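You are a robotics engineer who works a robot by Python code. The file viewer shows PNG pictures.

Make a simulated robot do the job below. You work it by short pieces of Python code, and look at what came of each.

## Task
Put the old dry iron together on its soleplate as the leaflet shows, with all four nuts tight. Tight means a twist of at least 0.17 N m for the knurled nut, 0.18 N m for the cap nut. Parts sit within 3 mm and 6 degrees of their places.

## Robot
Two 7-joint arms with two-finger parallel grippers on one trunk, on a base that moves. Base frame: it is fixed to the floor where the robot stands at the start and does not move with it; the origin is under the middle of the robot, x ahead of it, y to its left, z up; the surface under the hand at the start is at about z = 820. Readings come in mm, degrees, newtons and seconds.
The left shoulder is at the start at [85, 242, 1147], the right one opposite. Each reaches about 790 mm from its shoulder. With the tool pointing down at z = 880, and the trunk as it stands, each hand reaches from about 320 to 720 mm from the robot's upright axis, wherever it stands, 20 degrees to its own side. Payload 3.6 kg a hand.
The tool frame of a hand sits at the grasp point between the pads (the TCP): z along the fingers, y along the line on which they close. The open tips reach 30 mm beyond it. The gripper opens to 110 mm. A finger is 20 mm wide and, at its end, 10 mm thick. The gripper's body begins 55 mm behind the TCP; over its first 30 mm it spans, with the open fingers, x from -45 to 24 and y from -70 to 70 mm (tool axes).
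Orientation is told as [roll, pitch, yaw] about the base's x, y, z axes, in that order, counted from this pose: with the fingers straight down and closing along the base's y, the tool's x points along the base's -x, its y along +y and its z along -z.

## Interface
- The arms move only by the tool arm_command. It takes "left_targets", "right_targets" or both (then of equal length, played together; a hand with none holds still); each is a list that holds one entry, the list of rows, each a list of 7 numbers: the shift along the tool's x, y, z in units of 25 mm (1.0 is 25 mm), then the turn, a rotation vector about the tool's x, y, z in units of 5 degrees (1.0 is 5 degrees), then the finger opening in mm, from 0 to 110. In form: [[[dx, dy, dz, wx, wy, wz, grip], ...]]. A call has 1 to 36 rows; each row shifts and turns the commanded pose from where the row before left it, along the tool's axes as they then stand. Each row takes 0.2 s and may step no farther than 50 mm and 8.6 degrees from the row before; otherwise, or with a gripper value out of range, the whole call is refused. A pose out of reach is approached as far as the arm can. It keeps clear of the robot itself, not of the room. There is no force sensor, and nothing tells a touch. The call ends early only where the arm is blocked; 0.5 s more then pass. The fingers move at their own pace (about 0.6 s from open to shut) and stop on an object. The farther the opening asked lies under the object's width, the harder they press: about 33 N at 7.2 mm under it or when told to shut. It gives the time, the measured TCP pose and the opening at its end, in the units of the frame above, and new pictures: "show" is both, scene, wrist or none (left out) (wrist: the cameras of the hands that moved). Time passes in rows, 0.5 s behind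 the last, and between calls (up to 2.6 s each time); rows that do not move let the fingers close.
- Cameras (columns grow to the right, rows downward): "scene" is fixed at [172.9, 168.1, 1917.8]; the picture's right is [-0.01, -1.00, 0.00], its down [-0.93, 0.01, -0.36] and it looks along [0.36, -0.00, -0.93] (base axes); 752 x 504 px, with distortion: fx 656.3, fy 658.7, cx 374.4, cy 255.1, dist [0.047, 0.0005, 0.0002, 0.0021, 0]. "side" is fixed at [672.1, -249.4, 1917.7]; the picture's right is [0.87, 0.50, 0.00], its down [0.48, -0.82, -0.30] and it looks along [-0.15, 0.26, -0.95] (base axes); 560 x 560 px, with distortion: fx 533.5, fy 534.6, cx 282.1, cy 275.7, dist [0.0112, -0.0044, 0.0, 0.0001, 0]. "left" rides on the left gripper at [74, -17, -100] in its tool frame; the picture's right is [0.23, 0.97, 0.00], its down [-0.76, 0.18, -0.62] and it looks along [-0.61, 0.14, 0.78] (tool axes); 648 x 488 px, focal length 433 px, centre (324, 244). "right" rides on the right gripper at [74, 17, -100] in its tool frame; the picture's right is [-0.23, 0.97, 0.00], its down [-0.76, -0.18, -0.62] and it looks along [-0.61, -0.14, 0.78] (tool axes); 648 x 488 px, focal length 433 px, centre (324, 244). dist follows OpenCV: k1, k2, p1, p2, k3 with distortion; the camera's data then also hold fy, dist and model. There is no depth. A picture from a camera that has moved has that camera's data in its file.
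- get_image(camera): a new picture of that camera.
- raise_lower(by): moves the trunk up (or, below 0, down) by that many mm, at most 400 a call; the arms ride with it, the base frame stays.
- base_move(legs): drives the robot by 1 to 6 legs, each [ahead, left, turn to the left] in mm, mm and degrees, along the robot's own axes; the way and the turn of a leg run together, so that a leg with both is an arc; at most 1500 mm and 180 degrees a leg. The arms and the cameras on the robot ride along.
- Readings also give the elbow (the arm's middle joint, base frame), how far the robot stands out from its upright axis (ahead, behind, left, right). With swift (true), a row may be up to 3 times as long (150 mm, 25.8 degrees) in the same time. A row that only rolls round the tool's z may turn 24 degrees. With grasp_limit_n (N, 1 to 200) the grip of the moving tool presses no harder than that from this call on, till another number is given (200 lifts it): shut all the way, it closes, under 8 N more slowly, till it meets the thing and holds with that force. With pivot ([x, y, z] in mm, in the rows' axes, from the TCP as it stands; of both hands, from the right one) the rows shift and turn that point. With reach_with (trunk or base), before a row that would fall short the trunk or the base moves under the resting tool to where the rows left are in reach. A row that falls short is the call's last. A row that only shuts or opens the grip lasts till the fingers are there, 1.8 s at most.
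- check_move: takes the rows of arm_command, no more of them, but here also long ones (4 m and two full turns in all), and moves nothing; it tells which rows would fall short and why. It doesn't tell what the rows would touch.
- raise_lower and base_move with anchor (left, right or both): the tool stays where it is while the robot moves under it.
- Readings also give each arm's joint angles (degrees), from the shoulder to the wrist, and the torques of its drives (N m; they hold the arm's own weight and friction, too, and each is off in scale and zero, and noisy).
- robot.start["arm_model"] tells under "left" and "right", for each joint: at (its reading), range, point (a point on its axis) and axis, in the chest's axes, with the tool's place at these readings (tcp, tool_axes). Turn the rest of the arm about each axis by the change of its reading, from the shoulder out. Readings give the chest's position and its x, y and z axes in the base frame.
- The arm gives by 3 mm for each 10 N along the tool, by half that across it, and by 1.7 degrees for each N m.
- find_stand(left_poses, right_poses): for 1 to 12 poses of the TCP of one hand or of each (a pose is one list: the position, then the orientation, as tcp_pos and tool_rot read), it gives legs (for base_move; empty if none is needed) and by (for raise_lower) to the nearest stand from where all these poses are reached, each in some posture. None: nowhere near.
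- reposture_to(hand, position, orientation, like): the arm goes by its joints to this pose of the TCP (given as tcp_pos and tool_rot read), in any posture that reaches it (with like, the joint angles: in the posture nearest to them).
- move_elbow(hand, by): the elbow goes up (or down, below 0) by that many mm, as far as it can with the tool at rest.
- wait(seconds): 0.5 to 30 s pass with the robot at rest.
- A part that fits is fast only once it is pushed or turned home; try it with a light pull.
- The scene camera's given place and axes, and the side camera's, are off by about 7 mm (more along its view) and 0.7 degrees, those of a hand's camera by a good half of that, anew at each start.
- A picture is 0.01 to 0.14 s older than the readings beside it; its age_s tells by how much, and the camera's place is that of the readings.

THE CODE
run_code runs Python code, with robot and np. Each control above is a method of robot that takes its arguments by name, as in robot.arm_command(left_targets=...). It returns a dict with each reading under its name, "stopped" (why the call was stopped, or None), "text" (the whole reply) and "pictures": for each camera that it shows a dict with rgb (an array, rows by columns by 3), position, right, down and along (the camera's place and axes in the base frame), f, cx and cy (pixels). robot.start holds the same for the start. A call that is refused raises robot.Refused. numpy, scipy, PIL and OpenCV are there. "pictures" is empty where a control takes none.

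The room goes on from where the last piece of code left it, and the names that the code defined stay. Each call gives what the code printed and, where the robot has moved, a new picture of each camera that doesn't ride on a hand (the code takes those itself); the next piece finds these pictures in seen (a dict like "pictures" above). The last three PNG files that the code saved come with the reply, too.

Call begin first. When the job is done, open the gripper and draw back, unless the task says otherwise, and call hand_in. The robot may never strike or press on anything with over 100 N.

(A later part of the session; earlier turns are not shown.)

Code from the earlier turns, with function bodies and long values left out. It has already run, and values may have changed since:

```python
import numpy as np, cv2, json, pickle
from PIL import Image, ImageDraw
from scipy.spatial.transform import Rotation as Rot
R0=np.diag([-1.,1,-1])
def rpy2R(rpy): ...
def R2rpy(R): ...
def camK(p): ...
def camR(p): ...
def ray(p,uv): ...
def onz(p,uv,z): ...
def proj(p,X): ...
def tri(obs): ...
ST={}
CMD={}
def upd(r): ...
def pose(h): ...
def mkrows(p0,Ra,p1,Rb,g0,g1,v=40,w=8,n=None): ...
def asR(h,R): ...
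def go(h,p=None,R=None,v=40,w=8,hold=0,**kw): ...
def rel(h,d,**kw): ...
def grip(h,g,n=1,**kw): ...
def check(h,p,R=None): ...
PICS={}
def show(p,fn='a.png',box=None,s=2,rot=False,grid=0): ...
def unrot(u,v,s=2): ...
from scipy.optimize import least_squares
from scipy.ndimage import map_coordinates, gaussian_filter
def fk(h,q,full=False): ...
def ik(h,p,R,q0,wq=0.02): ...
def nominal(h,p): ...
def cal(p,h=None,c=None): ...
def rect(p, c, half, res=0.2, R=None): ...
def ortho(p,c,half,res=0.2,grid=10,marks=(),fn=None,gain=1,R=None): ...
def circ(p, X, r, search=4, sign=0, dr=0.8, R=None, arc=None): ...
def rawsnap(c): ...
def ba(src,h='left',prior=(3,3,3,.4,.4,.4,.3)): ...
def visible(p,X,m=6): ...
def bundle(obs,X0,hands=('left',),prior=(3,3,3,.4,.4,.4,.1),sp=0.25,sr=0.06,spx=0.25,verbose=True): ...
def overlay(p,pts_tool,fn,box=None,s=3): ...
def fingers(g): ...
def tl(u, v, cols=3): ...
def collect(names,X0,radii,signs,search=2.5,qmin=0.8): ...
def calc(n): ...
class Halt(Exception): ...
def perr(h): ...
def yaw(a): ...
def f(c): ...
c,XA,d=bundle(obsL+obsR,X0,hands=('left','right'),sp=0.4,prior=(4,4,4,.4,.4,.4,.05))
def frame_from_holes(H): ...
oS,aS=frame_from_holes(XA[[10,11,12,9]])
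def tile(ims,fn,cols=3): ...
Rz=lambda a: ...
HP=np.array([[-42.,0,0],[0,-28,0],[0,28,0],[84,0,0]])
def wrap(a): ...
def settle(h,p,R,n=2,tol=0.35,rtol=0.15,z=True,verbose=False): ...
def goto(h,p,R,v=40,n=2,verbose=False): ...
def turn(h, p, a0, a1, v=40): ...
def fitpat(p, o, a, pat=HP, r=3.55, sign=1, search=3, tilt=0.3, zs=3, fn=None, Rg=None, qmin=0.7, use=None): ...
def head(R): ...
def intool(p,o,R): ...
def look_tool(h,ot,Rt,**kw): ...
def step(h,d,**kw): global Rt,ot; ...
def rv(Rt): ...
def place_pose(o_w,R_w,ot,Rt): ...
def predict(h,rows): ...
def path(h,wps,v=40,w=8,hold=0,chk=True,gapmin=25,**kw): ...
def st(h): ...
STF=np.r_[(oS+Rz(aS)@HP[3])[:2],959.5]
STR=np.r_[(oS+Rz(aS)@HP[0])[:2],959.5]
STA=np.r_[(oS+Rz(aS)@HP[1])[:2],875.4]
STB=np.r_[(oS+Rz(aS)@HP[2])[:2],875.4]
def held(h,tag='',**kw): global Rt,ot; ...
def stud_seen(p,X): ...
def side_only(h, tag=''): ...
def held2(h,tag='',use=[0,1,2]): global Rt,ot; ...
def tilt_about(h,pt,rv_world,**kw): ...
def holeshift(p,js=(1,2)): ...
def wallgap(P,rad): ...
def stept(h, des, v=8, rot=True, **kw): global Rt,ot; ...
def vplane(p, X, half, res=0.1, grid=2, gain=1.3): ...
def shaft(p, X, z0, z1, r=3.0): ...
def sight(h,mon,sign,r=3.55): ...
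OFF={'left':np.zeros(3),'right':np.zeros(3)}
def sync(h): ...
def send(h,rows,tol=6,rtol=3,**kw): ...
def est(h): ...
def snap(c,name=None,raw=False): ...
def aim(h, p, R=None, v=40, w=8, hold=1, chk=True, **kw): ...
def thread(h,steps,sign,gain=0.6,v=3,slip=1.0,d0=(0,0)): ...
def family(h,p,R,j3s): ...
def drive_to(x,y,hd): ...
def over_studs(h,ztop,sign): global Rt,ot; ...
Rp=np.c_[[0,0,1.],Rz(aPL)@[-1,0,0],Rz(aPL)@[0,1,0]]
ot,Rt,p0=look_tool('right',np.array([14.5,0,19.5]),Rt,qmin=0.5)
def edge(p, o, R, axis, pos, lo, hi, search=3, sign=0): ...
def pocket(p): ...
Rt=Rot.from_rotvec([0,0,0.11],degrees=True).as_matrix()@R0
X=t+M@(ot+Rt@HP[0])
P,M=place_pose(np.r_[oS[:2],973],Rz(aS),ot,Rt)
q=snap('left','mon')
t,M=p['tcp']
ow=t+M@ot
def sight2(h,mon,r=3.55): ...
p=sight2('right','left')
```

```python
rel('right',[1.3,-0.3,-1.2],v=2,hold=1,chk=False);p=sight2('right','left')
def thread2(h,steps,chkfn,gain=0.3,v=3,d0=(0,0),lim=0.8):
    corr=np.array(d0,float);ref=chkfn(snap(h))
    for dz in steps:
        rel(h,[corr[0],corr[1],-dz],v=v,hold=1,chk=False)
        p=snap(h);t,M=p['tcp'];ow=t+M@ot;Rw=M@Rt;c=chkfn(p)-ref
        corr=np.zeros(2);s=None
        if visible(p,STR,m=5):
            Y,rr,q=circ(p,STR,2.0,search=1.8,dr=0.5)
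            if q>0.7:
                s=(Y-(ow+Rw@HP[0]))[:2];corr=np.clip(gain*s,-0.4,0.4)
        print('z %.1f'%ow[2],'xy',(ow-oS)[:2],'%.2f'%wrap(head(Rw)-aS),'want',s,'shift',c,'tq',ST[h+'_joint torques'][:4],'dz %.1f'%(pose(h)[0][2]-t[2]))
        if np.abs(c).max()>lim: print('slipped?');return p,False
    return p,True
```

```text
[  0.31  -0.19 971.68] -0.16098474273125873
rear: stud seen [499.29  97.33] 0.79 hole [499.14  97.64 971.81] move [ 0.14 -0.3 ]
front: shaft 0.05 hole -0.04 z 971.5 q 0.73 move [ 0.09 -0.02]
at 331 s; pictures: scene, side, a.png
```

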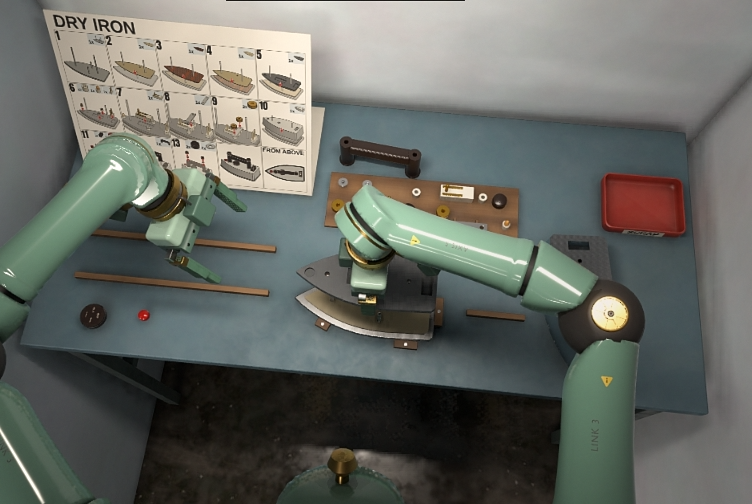

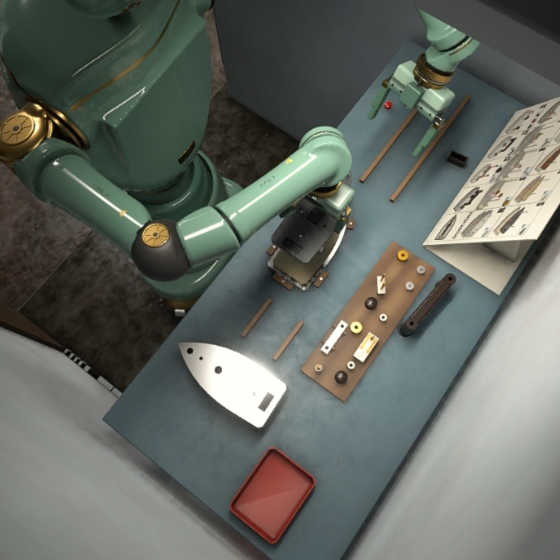

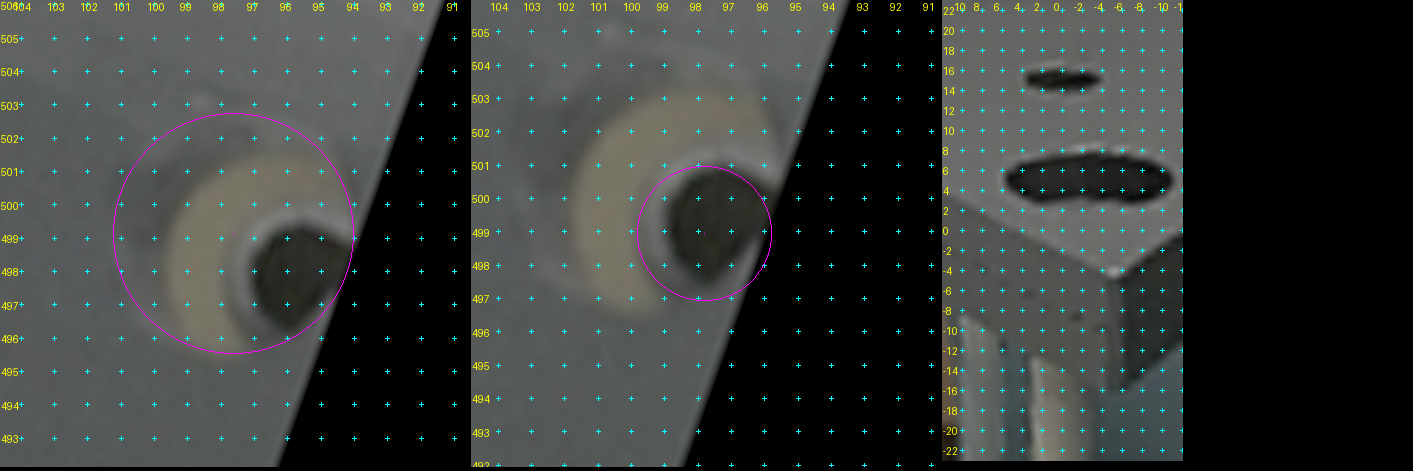

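```python
pk=lambda p:pocket(p)[:2]
p,ok=thread2('right',[2,2,2,3,4,5,6,8,10,12,12,12],pk,d0=(0.05,-0.2))
q=snap('left','mon');show(q,'b.png',box=(180,40,400,340),s=3,rot=True)
```

```text
z 969.4 xy [ 0.21 -0.15] -0.13 want [0.55 0.7 ] shift [ 0.   -0.05] tq [18.48, 2.01, 8.66, -1.79] dz -0.7
z 968.1 xy [ 0.24 -0.14] -0.16 want [0.1  0.58] shift [0. 0.] tq [18.7, 1.86, 9.49, -1.02] dz 1.6
z 966.3 xy [ 0.28 -0.1 ] -0.18 want None shift [0. 0.] tq [17.89, 0.61, 9.34, -1.5] dz 0.6
z 963.0 xy [ 0.02 -0.14] -0.14 want None shift [0. 0.] tq [18.23, 1.38, 8.96, -1.32] dz -0.7
z 959.4 xy [ 0.21 -0.26] -0.17 want [0.03 0.16] shift [0. 0.] tq [17.78, 1.24, 8.75, -1.99] dz 1.0
z 954.2 xy [ 0.37 -0.06] -0.13 want None shift [0. 0.] tq [19.13, 2.18, 9.09, -1.06] dz -0.5
z 948.2 xy [ 0.5  -0.08] -0.17 want None shift [0. 0.] tq [18.29, 0.53, 9.31, -0.95] dz -0.0
z 940.4 xy [ 0.11 -0.44] -0.13 want None shift [ 0.   -0.05] tq [18.5, 0.96, 8.42, -0.75] dz 0.4
z 930.6 xy [ 0.06 -0.31] -0.17 want [ 0.99 -0.02] shift [ 0.   -0.05] tq [18.55, 1.01, 8.76, -0.32] dz 0.6
z 918.4 xy [ 0.6  -0.65] -0.18 want [0.26 0.48] shift [ 0.   -0.05] tq [18.74, 0.68, 8.72, -0.31] dz -0.4
z 906.5 xy [ 0.53 -0.75] -0.14 want [-0.26  1.12] shift [ 0.   -0.05] tq [18.75, 0.57, 9.07, -0.37] dz 0.2
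z 894.4 xy [ 0.37 -0.38] -0.17 want [-0.11  0.08] shift [ 0.   -0.05] tq [17.8, 0.14, 8.5, -0.69] dz -0.2
at 342 s; pictures: scene, side, b.png
```

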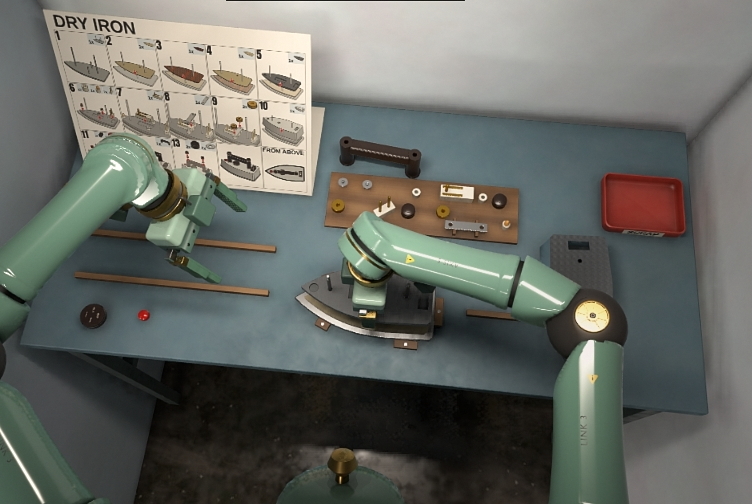

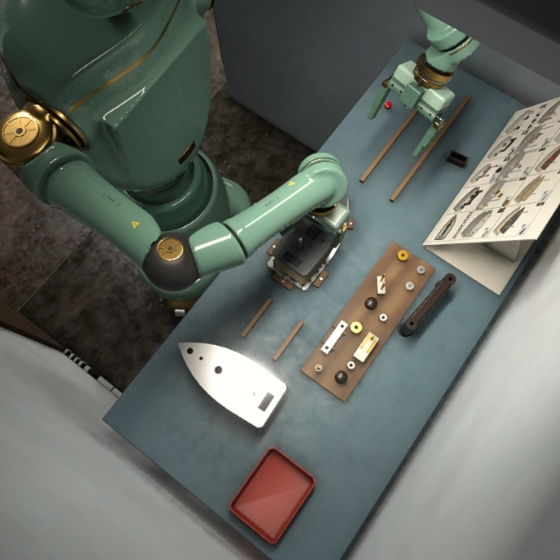

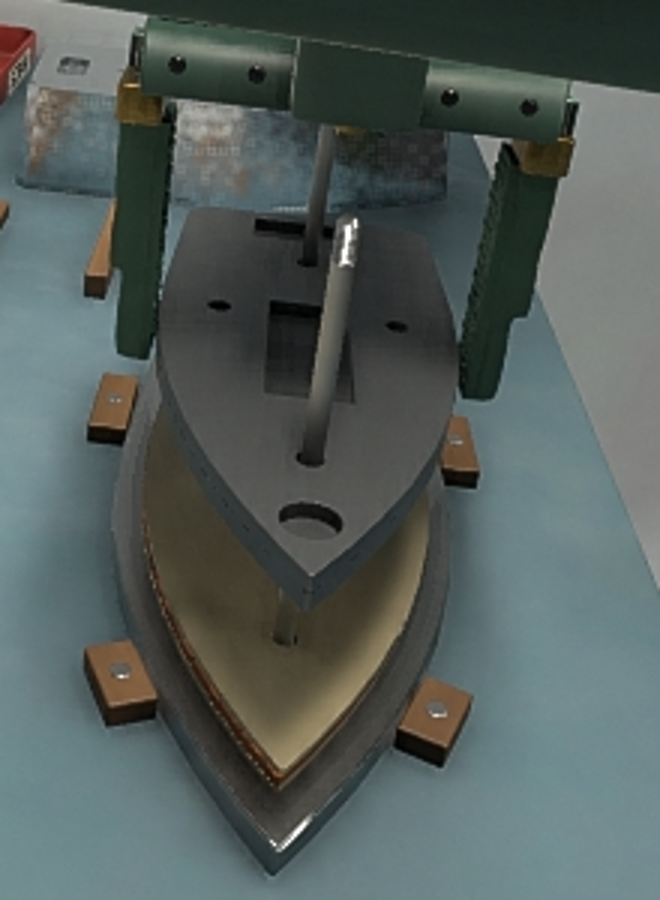

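```python
p,ok=thread2('right',[6,3,3,3,5],pk,gain=0.2)
if ok:
    rel('right',[0,0.1,-23],v=3,hold=1,chk=False);print(est('right')[0][2]-ot[2],ST['right_joint torques'][:4])
    for i in range(7):
        rel('right',[0,0,-1.2],hold=1,chk=False);print(CMD['right'][0],pose('right')[0][2]-ot[2],ST['right_joint torques'][:4])
        if ST['right_joint torques'][0]<15.8: break
q=snap('left','mon');show(q,'b.png',box=(180,40,400,340),s=3,rot=True)
```

```text
z 888.0 xy [ 0.17 -0.43] -0.18 want [-0.16 -0.25] shift [0. 0.] tq [18.77, -0.34, 8.79, -0.39] dz -1.1
z 885.2 xy [ 0.8  -0.41] -0.19 want [-0.5 -0.6] shift [0. 0.] tq [18.1, -0.57, 7.97, -0.12] dz 0.7
z 882.1 xy [ 0.26 -0.41] -0.19 want [0.27 0.24] shift [0. 0.] tq [18.39, 0.16, 8.85, -0.65] dz -0.3
z 879.0 xy [ 0.05 -0.04] -0.20 want [ 0.09 -0.08] shift [0. 0.] tq [18.26, 0.09, 8.55, 0.33] dz -0.2
z 874.3 xy [ 0.26 -0.08] -0.20 want [-0.09  0.45] shift [-0.05  0.  ] tq [17.79, 0.63, 8.98, 0.39] dz 0.7
850.9787478085234 [18.16, -0.35, 8.71, 0.32]
[505.65 156.19 869.57] 850.8295770285058 [18.92, -0.22, 8.63, 0.27]
[505.65 156.19 868.37] 848.7295770285058 [18.86, 0.54, 8.36, 0.68]
[505.65 156.19 867.17] 847.1295770285058 [17.91, -0.32, 8.54, 0.29]
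[505.65 156.19 865.97] 846.1295770285058 [17.73, -0.2, 7.74, 0.33]
[505.65 156.19 864.77] 846.1295770285058 [16.34, 1.68, 6.96, 0.44]
[505.65 156.19 863.57] 846.0295770285057 [15.73, -0.17, 5.65, 0.42]
at 351 s; pictures: scene, side, b.png
```

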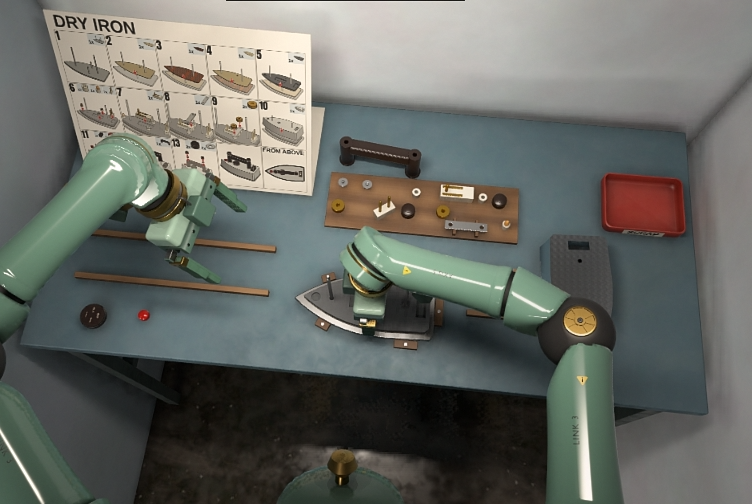

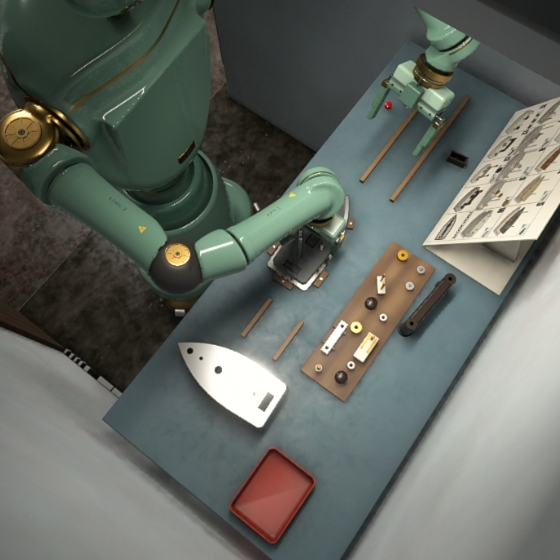

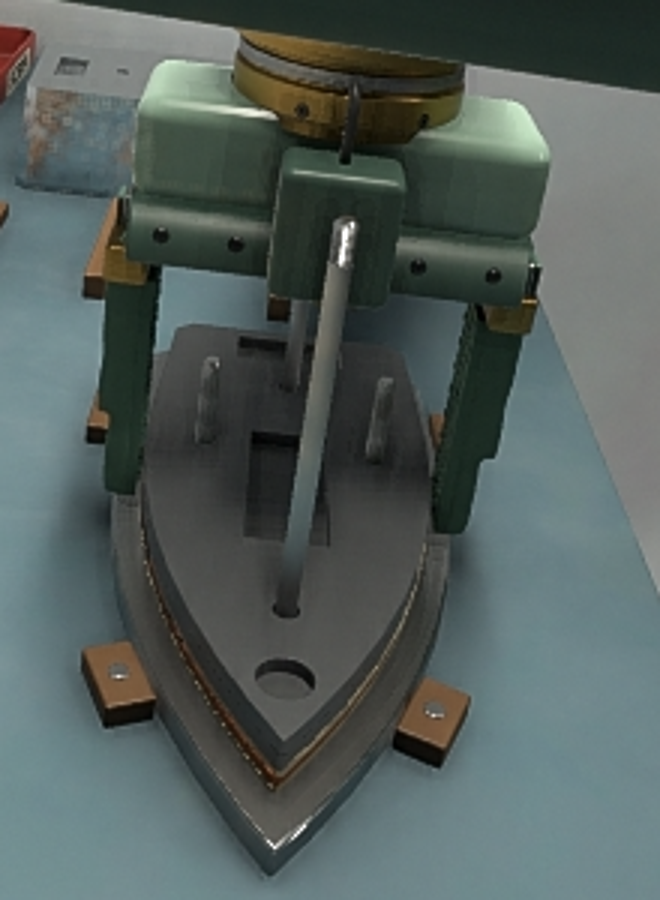

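```python
rel('right',[0,0,1.5],chk=False)
grip('right',106,2)
rel('right',[0,0,160],v=15,hold=1);grip('right',110);st('right')
p=snap('right','pld');ortho(p,[*oS[:2],846.3],(150,62),0.3,10,R=Rz(aS),fn='b.png')
go('left',[500,400,1080],[0,0,-60]);st('left')
turn('right',[480,-20,1080],-276,-95);st('right')
drive_to(115,175,ST['robot x, y, heading'][2])
```

```text
right t 355.7 pos [505.2, 152.9, 1024.4] rot [0.0, 0.1, 83.8] open 109.7 cmd [ 505.65  156.19 1025.07] J [113, 11, -95, 84, -112, 108, 130] elbowgap 265
left t 357.6 pos [500.2, 402.4, 1080.6] rot [0.0, -0.1, -59.9] open 110.2 cmd [ 500.  400. 1080.] J [132, 47, -109, 103, 146, -109, 32] elbowgap 114
right t 362.8 pos [480.5, -22.8, 1079.2] rot [-0.2, 0.3, -95.1] open 109.7 cmd [ 480.  -20. 1080.] J [131, 39, -109, 101, -100, 106, -64] elbowgap 123
None [115.1, 175.8, -3.7] [562.0, 319.0, 524.0, 488.0]
left t 365.1 pos [615.2, 385.2, 1081.3] rot [0.0, -0.1, -59.9] open 110.2 cmd [ 615.2  385.2 1081.3] J [132, 47, -109, 103, 146, -109, 32] elbowgap 120
right t 365.1 pos [595.6, -39.8, 1079.5] rot [-0.2, 0.3, -95.5] open 109.7 cmd [ 595.6  -39.8 1079.5] J [131, 39, -109, 101, -100, 106, -64] elbowgap 112
at 365 s; pictures: scene, side, b.png
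```

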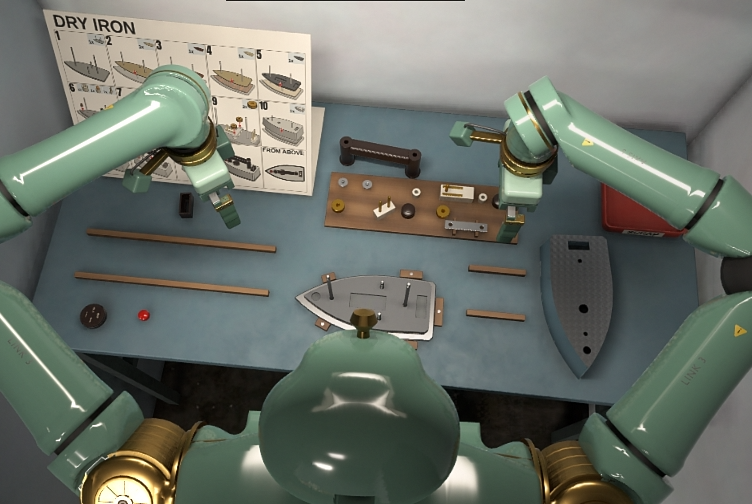

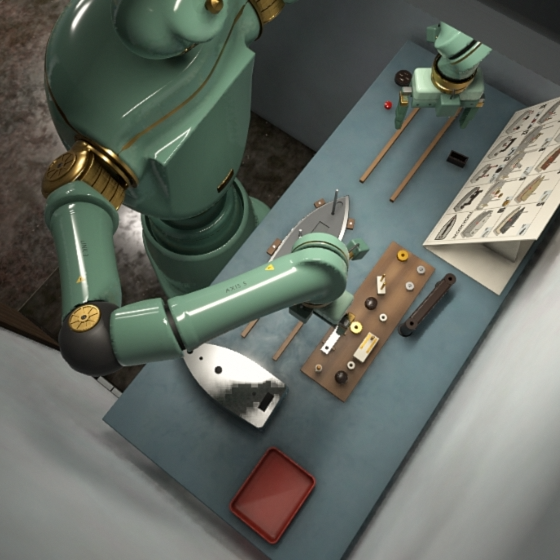

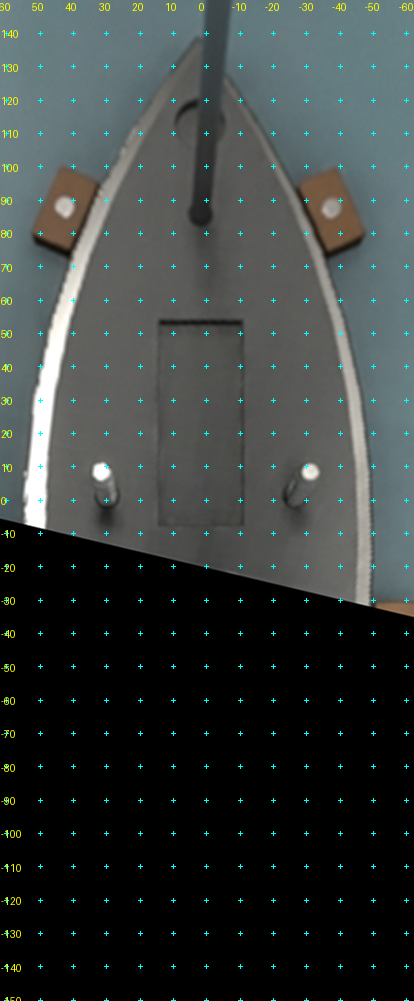

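```python
for k,(P,Rr) in enumerate([([690,-20,930],[0,0,-95]),([660,-40,925],[0,0,-5]),([650,40,925],[0,0,-5])]):
    go('right',P,Rr,hold=1);st('right');snap('right','br%d'%k)
go('right',[620,-110,1000],[0,0,-5]);st('right')
for k,(P,Rr) in enumerate([([690,200,940],[0,0,-60]),([660,160,930],[0,0,-5]),([690,120,930],[0,0,-95])]):
    go('left',P,Rr,hold=1);st('left');snap('left','bl%d'%k)
tile([Image.fromarray(PICS[n]['rgb']).rotate(180) for n in ['br0','br1','br2','bl0','bl1','bl2']],'a.png',3)
```

```text
right t 366.8 pos [689.4, -19.4, 928.7] rot [-0.2, 0.2, -94.8] open 109.7 cmd [690. -20. 930.] J [110, 26, -111, 77, -104, 90, -67] elbowgap 181
right t 369.9 pos [659.4, -39.9, 924.7] rot [0.1, 0.2, -4.7] open 109.7 cmd [660. -40. 925.] J [114, 31, -116, 87, -102, 85, -152] elbowgap 155
right t 371.0 pos [649.0, 39.6, 925.4] rot [0.1, 0.2, -5.0] open 109.7 cmd [650.  40. 925.] J [112, 21, -114, 86, -102, 86, -143] elbowgap 204
right t 372.6 pos [620.6, -110.0, 999.9] rot [0.3, 0.2, -4.9] open 109.7 cmd [ 620. -110. 1000.] J [126, 45, -118, 98, -101, 94, -160] elbowgap 88
left t 374.6 pos [689.2, 201.0, 939.2] rot [0.1, 0.0, -59.9] open 110.2 cmd [690. 200. 940.] J [108, 12, -106, 72, 130, -94, 29] elbowgap 287
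left t 376.5 pos [660.8, 160.2, 929.6] rot [0.1, 0.1, -4.8] open 110.2 cmd [660. 160. 930.] J [115, 5, -118, 75, 135, -82, 84] elbowgap 324
left t 379.5 pos [688.2, 119.2, 929.3] rot [0.1, 0.3, -95.1] open 110.2 cmd [690. 120. 930.] J [102, -2, -100, 55, 128, -100, -4] elbowgap 365
at 380 s; pictures: scene, side, a.png
```

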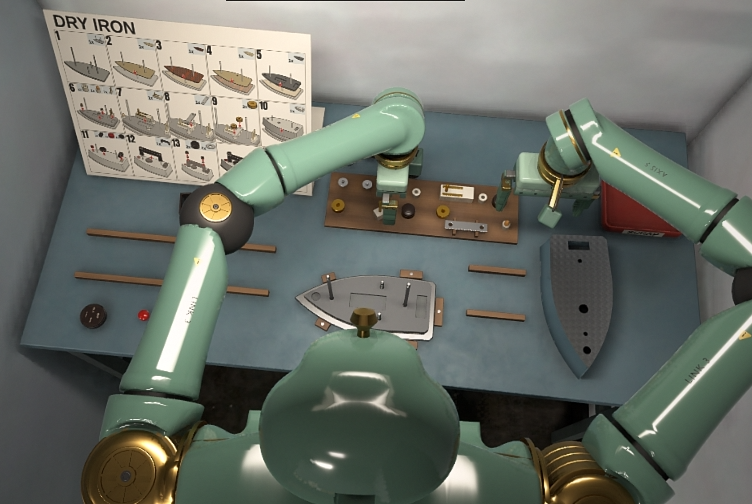

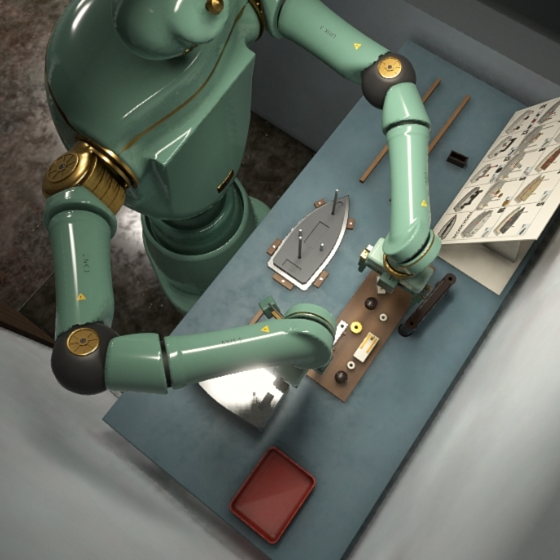

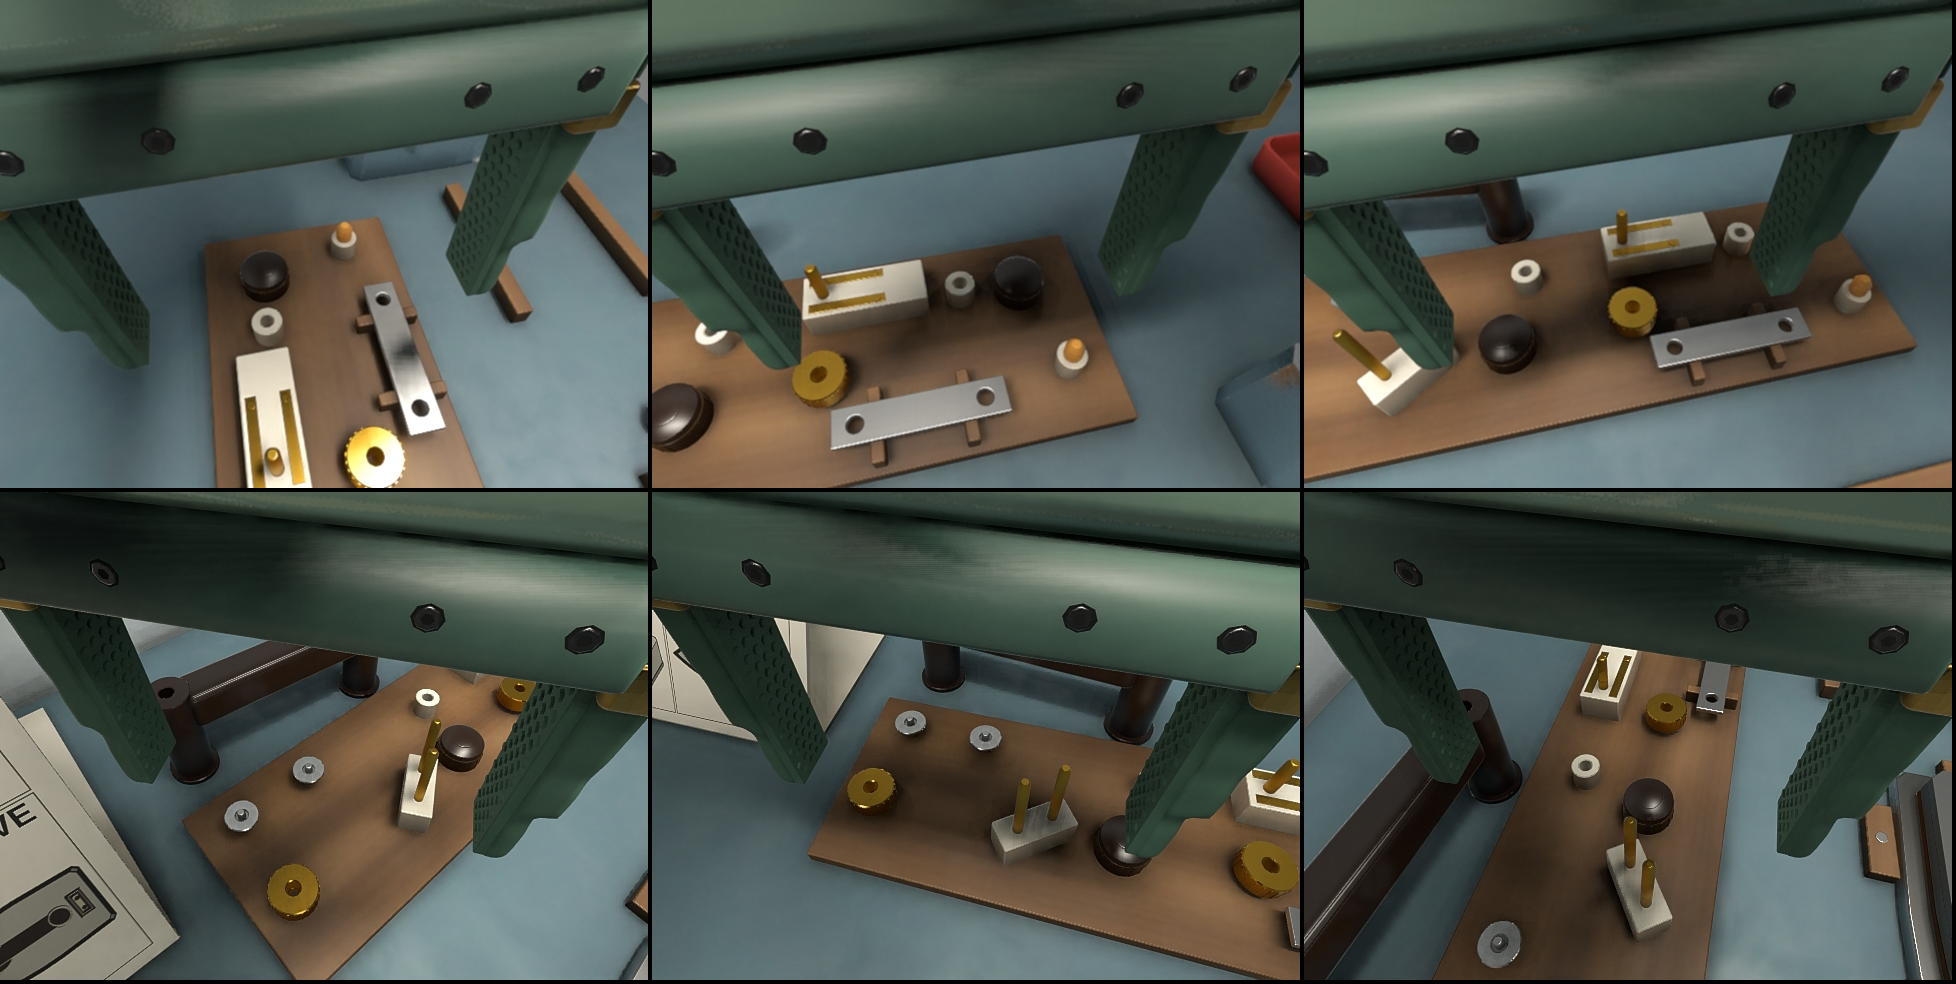

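```python
def T2(*a): 
    X,e=tri([(PICS[n],tl(*uv)) for n,uv in a]);return X,np.abs(e).max()
F={}
F['sp1']=T2(('bl0',(427,698)),('bl2',(1586,766)),('br2',(1525,271)))
F['sp2']=T2(('br0',(267,321)),('br1',(960,283)),('br2',(1739,233)))
F['n1']=T2(('bl0',(293,887)),('bl1',(872,787)))
F['n2']=T2(('br0',(375,456)),('br1',(818,374)),('br2',(1632,307)),('bl2',(1666,707)))
F['w1']=T2(('bl0',(241,816)),('bl1',(910,721)))
F['w2']=T2(('bl0',(308,769)),('bl1',(985,737)),('bl2',(1498,943)))
F['st1']=T2(('br0',(420,408)),('br1',(855,424)),('br2',(1674,347)))
F['st2']=T2(('br0',(383,299)),('br1',(985,397)),('br2',(1786,325)))
F['spin']=T2(('br0',(272,455)),('br1',(812,270)),('br2',(1622,214)))
F['pinA']=T2(('bl0',(433,753)),('bl1',(1024,782)),('bl2',(1650,863)))
F['pinB']=T2(('bl0',(437,722)),('bl1',(1064,768)),('bl2',(1630,820)))
F['lamptip']=T2(('br0',(345,226)),('br1',(1075,345)),('br2',(1864,279)))
F['cap1']=T2(('bl0',(463,741)),('bl2',(1649,798)),('br2',(1506,335)))
F['cap2']=T2(('br0',(264,267)),('br1',(1019,274)))
F['th1']=T2(('br0',(237,355)),('br1',(922,261)),('br2',(1708,214)))
F['th2']=T2(('br0',(289,348)),('br1',(928,294)),('br2',(1714,242)))
F['th3']=T2(('br1',(804,311)),('br2',(1604,256)))
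F['bd']=T2(('bl0',(185,822)),('bl1',(889,698)))
F['bd2']=T2(('br0',(377,217)),('br1',(1136,416)),('br2',(1915,345)))
for k in F: print(k,F[k])
ims=[]
for k,n in[('sp1','bl2'),('sp2','br0'),('n1','bl0'),('w2','bl2'),('lamptip','br1'),('cap1','bl2')]:
    X=F[k][0].copy();X[2]=840;ims.append(vplane(PICS[n],X,(25,20),0.07,5)[0])
tile(ims,'a.png',3)
tile([ortho(PICS[n],F[k][0],18,0.07,5) for k,n in[('sp1','bl2'),('sp2','br0'),('n1','bl0'),('w2','bl2'),('lamptip','br1'),('cap1','bl2')]],'b.png',3)
```

```text
sp1 (array([714.57,  71.03, 840.07]), np.float64(1.6))
sp2 (array([703.58, -50.67, 839.73]), np.float64(0.6))
n1 (array([690.33, 214.43, 841.64]), np.float64(1.4))
n2 (array([675.67,  23.93, 841.57]), np.float64(1.1))
w1 (array([737.65, 206.65, 839.46]), np.float64(2.0))
w2 (array([732.16, 161.9 , 839.89]), np.float64(1.4))
st1 (array([649.65,  11.71, 840.2 ]), np.float64(0.4))
st2 (array([643.26, -44.17, 840.6 ]), np.float64(0.6))
spin (array([715.15,  16.25, 866.2 ]), np.float64(0.7))
pinA (array([674.21, 139.45, 888.17]), np.float64(2.8))
pinB (array([682.95, 124.25, 888.72]), np.float64(2.2))
lamptip (array([648.92, -87.82, 852.18]), np.float64(0.6))
cap1 (array([679.07,  86.19, 841.28]), np.float64(2.5))
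cap2 (array([697.46, -81.24, 843.07]), np.float64(0.4))
th1 (array([720.37, -36.1 , 843.73]), np.float64(3.1))
th2 (array([697.92, -31.59, 845.52]), np.float64(1.9))
th3 (array([711.3 ,  27.92, 840.66]), np.float64(0.0))
bd (array([761.7 , 227.52, 830.31]), np.float64(2.1))
bd2 (array([ 618.24, -108.51,  826.62]), np.float64(1.1))
at 380 s; pictures: a.png, b.png
```

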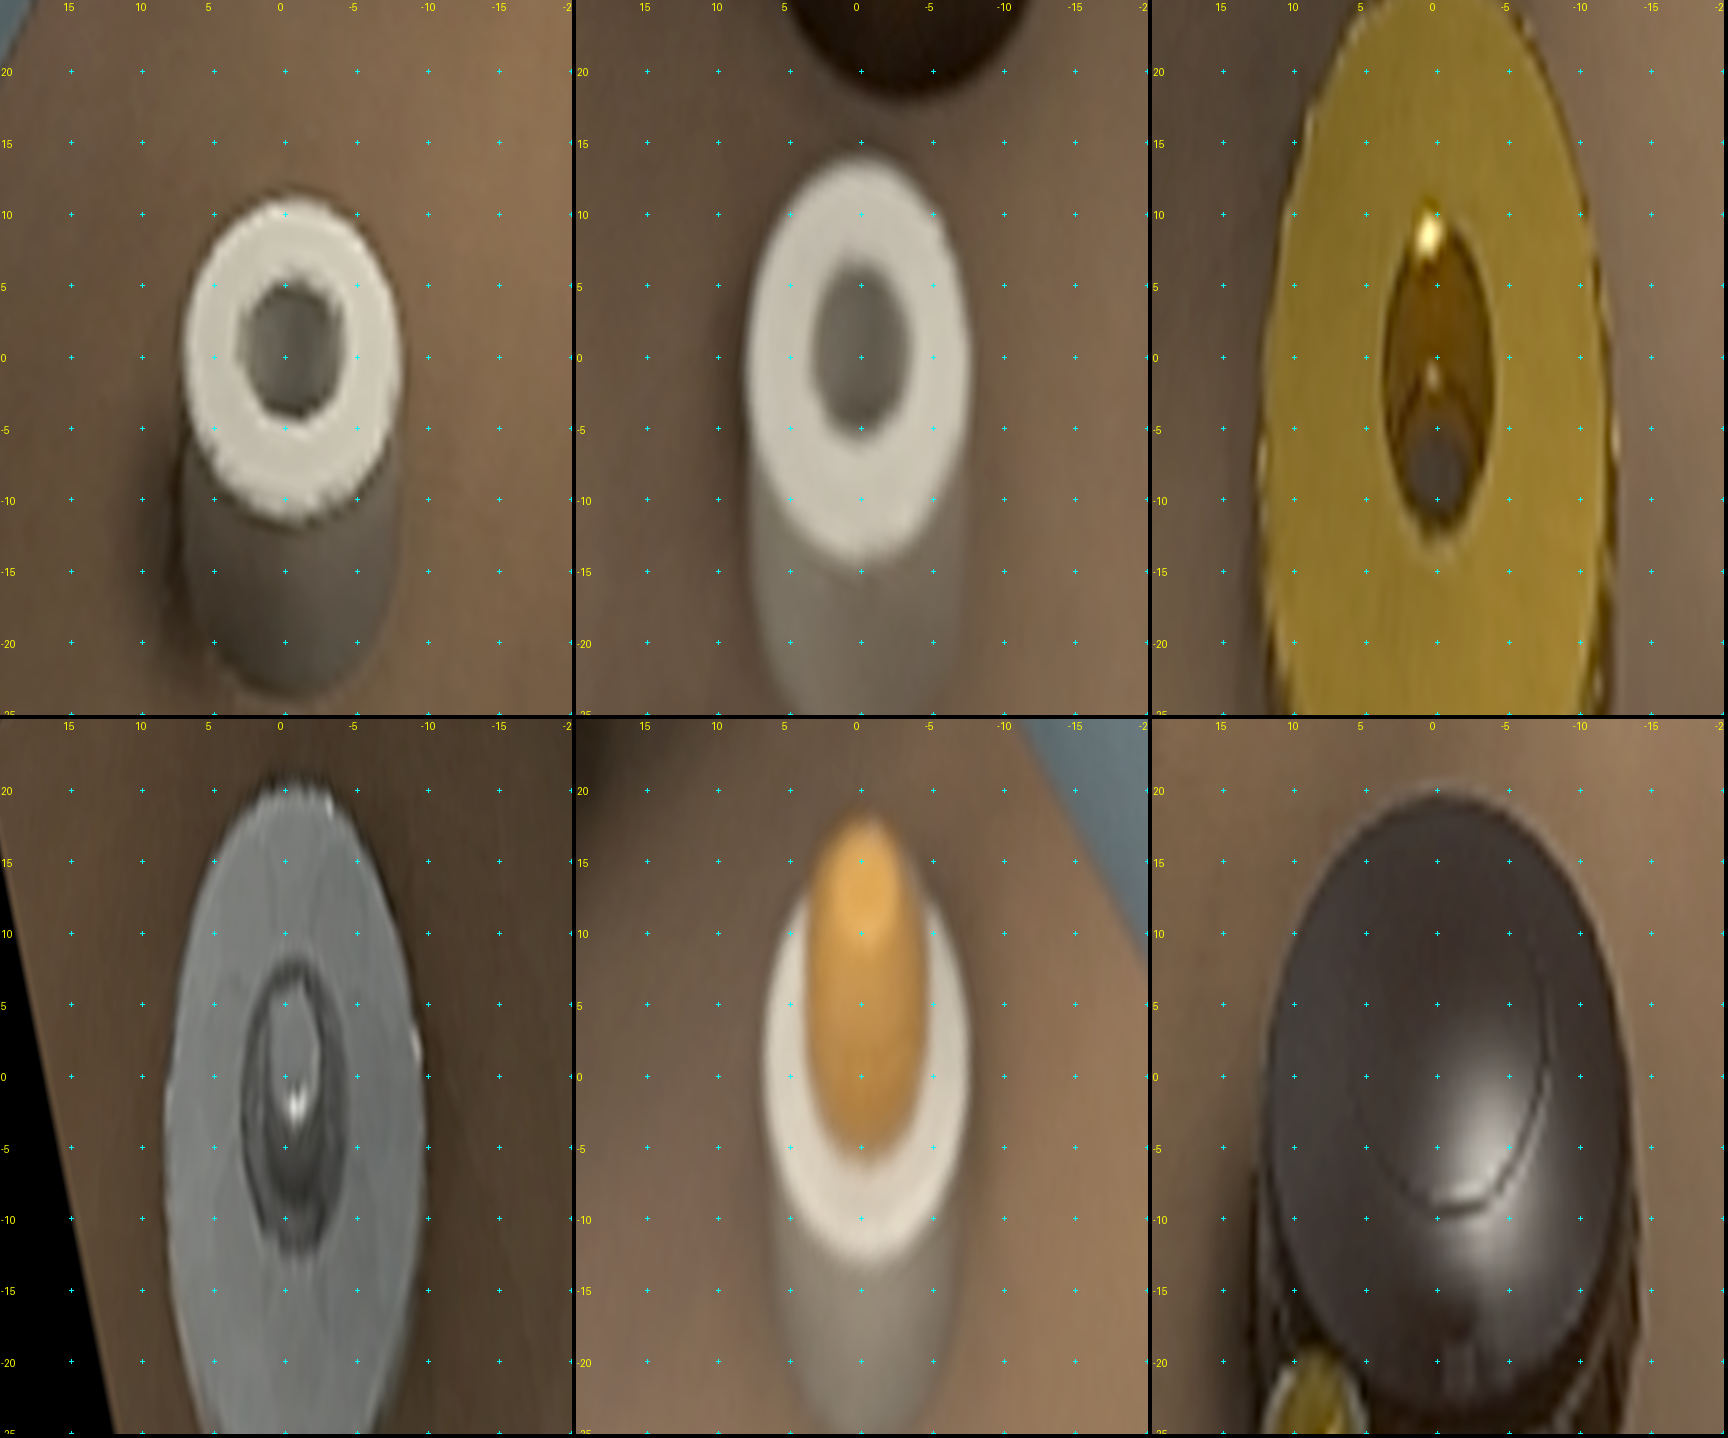

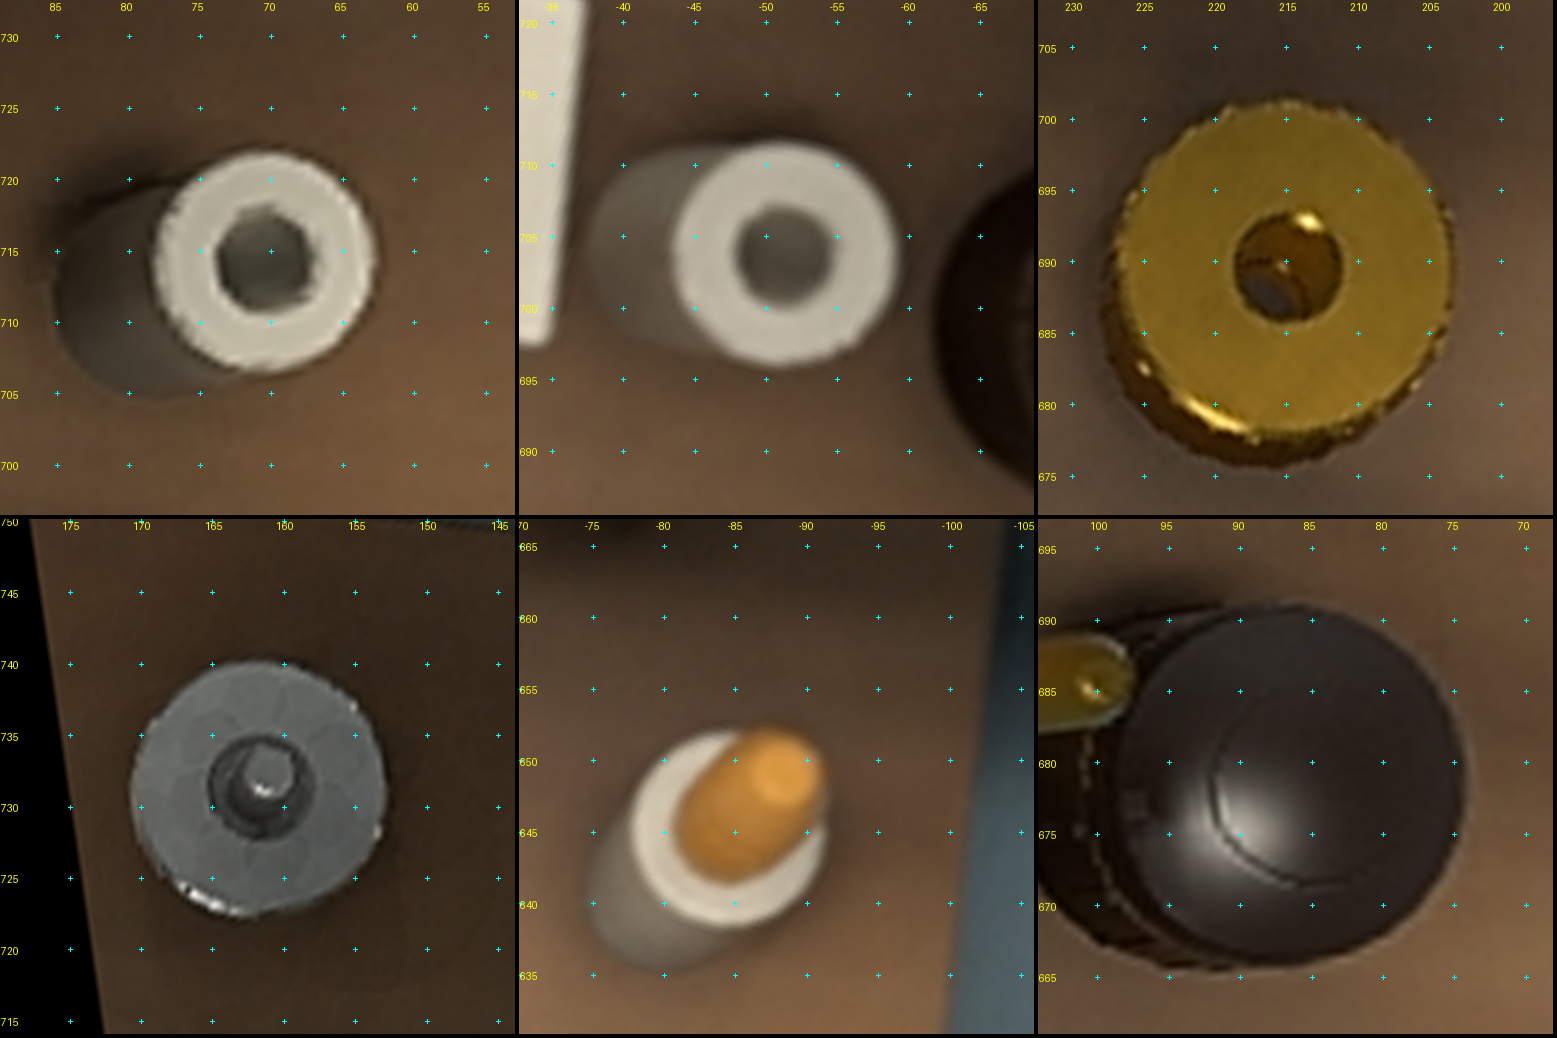

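```python
lib9=r'''
def localize(p,lms,sp=1.0,sr=0.08,search=2.5,update=True,qmin=0.75,fn=None,quiet=False):
    ob=[];ims=[]
    for X,r in lms:
        if not visible(p,X,m=10): continue
        Y,rr,q=circ(p,X,r,search=search,dr=0.5)
        if fn: ims.append(ortho(p,Y,r+3,0.06,0,[(Y[0],Y[1],rr)],gain=1.5))
        if q>=qmin and abs(rr-r)<0.3: ob.append((X,proj(p,Y)))
    if fn and ims: tile(ims,fn,8)
    t,R=p['tcp']
    def mk(x):
        q=dict(p);q['tcp']=(t+x[:3],Rot.from_rotvec(x[3:],degrees=True).as_matrix()@R);return cal(q)
    if not ob: print(' localize: nothing seen');return p,0
    def f(x):
        q=mk(x);return np.r_[np.concatenate([(proj(q,X)-uv)/0.35 for X,uv in ob]),x[:3]/sp,x[3:]/sr]
    s=least_squares(f,np.zeros(6),loss='soft_l1');q=mk(s.x)
    if not quiet: print(' localize n',len(ob),'d',s.x[:3],s.x[3:],'px',np.round(np.abs(s.fun[:-6]).max()*.35,2))
    if update: OFF[p['hand']]=q['tcp'][0]-CMD[p['hand']][0]
    return q,len(ob)
def topc(p,X,r,search=3,sign=0,**kw):
    Y,rr,q=circ(p,X,r,search=search,sign=sign,**kw);return Y,round(rr,2),round(q,2)
def tin(p,X): t,M=p['tcp'];return M.T@(np.array(X)-t)
def tw(p,x): t,M=p['tcp'];return t+M@np.array(x,float)
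def iron(s,y,z): return np.r_[(oS+Rz(aS)@[s,y,0])[:2],z]
def toiron(X): v=Rz(aS).T@(np.array(X,float)-oS);v[2]=X[2];return v
'''
open('lib9.py','w').write(lib9); exec(lib9)
LM_ST=[(STA,2.0),(STB,2.0),(STR,2.0),(STF,2.0)];LM_SC=[(XA[j],2.9) for j in range(4,9)]
go('left',[660,300,1020],[0,0,-95]);go('left',[580,390,1010],[0,-28,-108],hold=1);st('left')
turn('right',[690,-40,980],-5,-275);st('right')
grip('right',32)
X=F['sp2'][0].copy();X[2]=840
aim('right',[X[0],X[1],895],[0,0,aS],v=15);st('right')
p=snap('right');Y,rr,q=topc(p,X,3.6,sign=1);print(Y,rr,q,tin(p,Y));show(p,'a.png',s=2)
```

```text
left t 382.6 pos [579.9, 387.9, 1008.8] rot [0.5, -28.0, -108.1] open 110.2 cmd [ 580.  390. 1010.] J [103, 64, -87, 109, 146, -96, -32] elbowgap 62
right t 390.1 pos [690.1, -38.9, 977.7] rot [0.3, 0.1, 85.0] open 109.7 cmd [690. -40. 980.] J [109, 30, -99, 77, -115, 105, 105] elbowgap 164
right t 392.5 pos [703.1, -51.5, 895.8] rot [0.0, -0.1, 84.0] open 31.4 cmd [703.44 -51.66 897.08] J [99, 29, -100, 72, -117, 96, 107] elbowgap 168
[703.77 -49.1  840.  ] 3.47 1.0 [-2.07 -0.27 55.51]
at 393 s; pictures: scene, side, a.png
```

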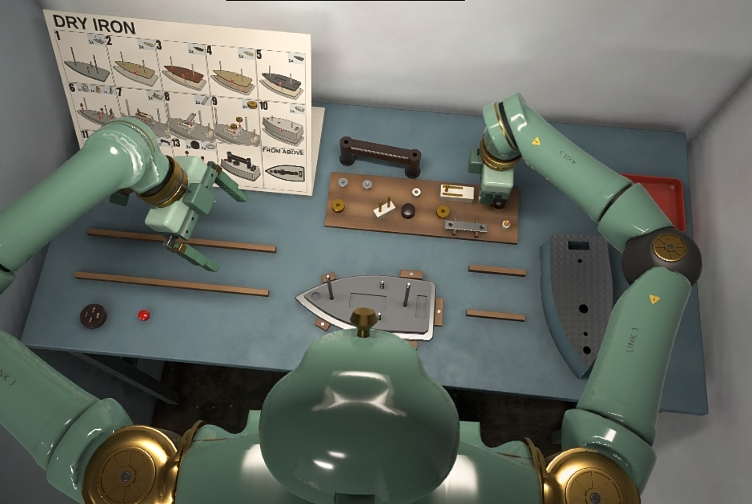

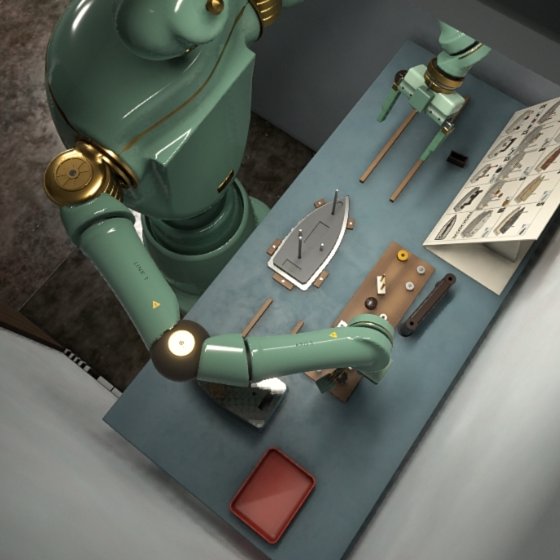

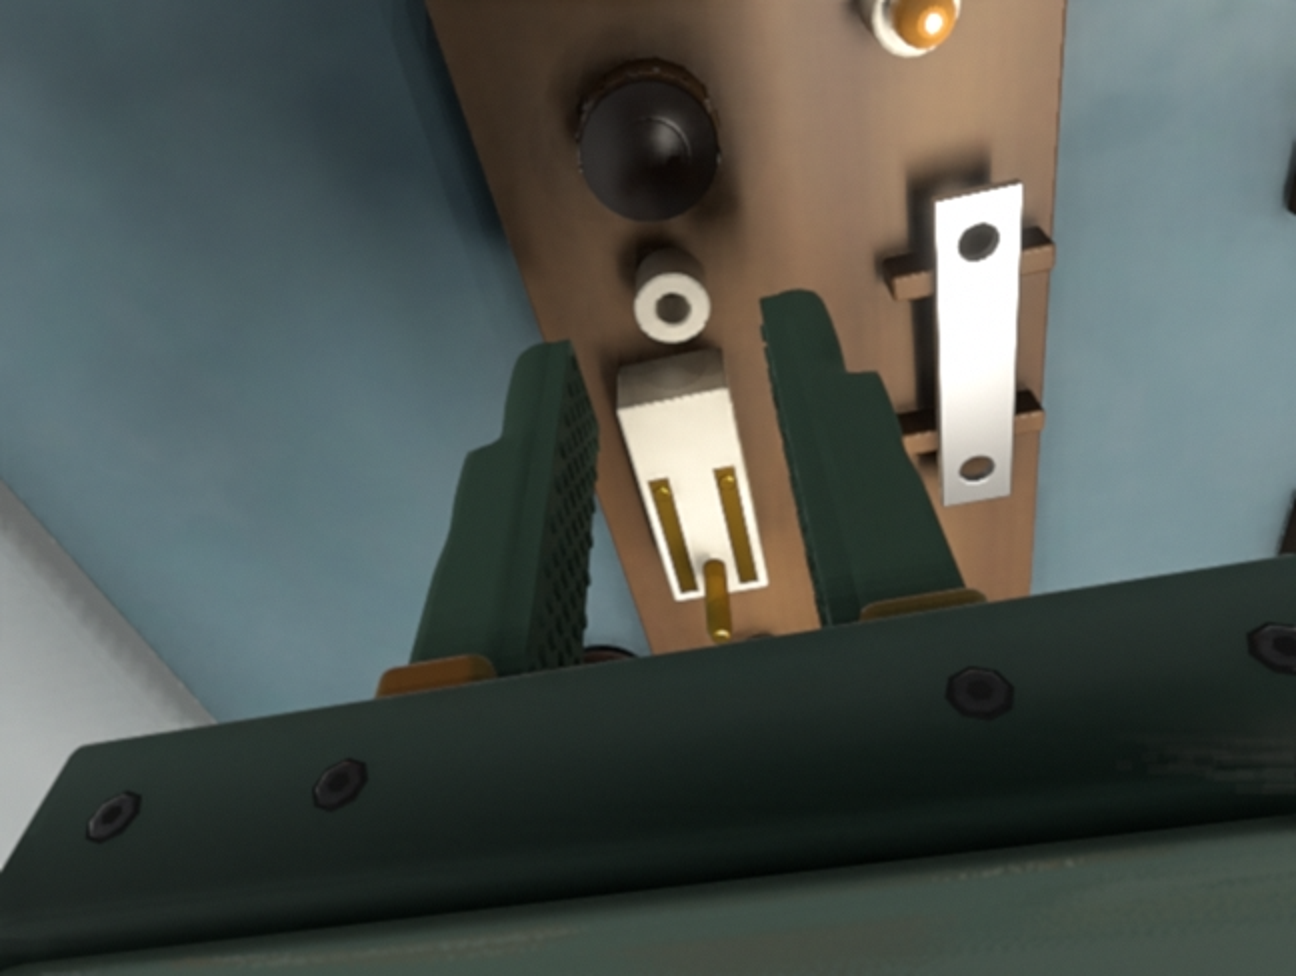

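```python
def center_on(h,X,r,zs,des=(0,0),sign=0,v=8,search=3,quiet=False):
    # go down in stages (zs: height of the top face in the tool frame), centring the round feature X
    X=np.array(X,float)
    for z in zs:
        t,M=est(h);aim(h,X-M@np.array([des[0],des[1],z]),M,v=v,chk=False)
        p=snap(h);Y,rr,q=topc(p,X,r,sign=sign,search=search)
        if not quiet: print(' top',Y,rr,q,'in tool',tin(p,Y))
        if q>0.6: X=Y
    return X,p
def touch(h,X,r,n=6,step=0.8,sign=0):
    # step down until the picture stops changing
    p=snap(h);x0=tin(p,X);uv0=proj(p,topc(p,X,r,sign=sign)[0])
    for i in range(n):
        rel(h,[0,0,-step],hold=1,chk=False);p=snap(h)
        Y=topc(p,onz(p,uv0,X[2]),r,sign=sign,search=2)[0];uv=proj(p,Y)
        print(' cmd %.1f read %.1f'%(CMD[h][0][2],pose(h)[0][2]),uv-uv0,ST[h+'_joint torques'][:4]);uv0=uv
X,p=center_on('right',Y,3.6,[35,20],sign=1)
touch('right',X,3.6,n=5,step=0.9,sign=1)
```

```text
top [703.17 -49.21 840.  ] 3.54 0.85 in tool [-0.03  0.25 34.35]
 top [703.46 -49.4  840.  ] 3.51 0.88 in tool [ 0.3  -0.06 20.17]
 cmd 861.3 read 858.5 [1.04 1.32] [14.81, 0.69, 5.96, -0.22]
 cmd 860.4 read 859.9 [-1.34  1.31] [15.9, 0.8, 5.26, 0.39]
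 cmd 859.5 read 858.6 [1.47 0.89] [16.02, 0.34, 5.59, -0.09]
 cmd 858.6 read 858.7 [-0.29 -0.26] [14.94, 0.65, 5.07, 0.52]
 cmd 857.7 read 858.6 [-0.21 -0.  ] [14.18, 0.1, 4.29, 0.38]
at 397 s; pictures: scene, side
```

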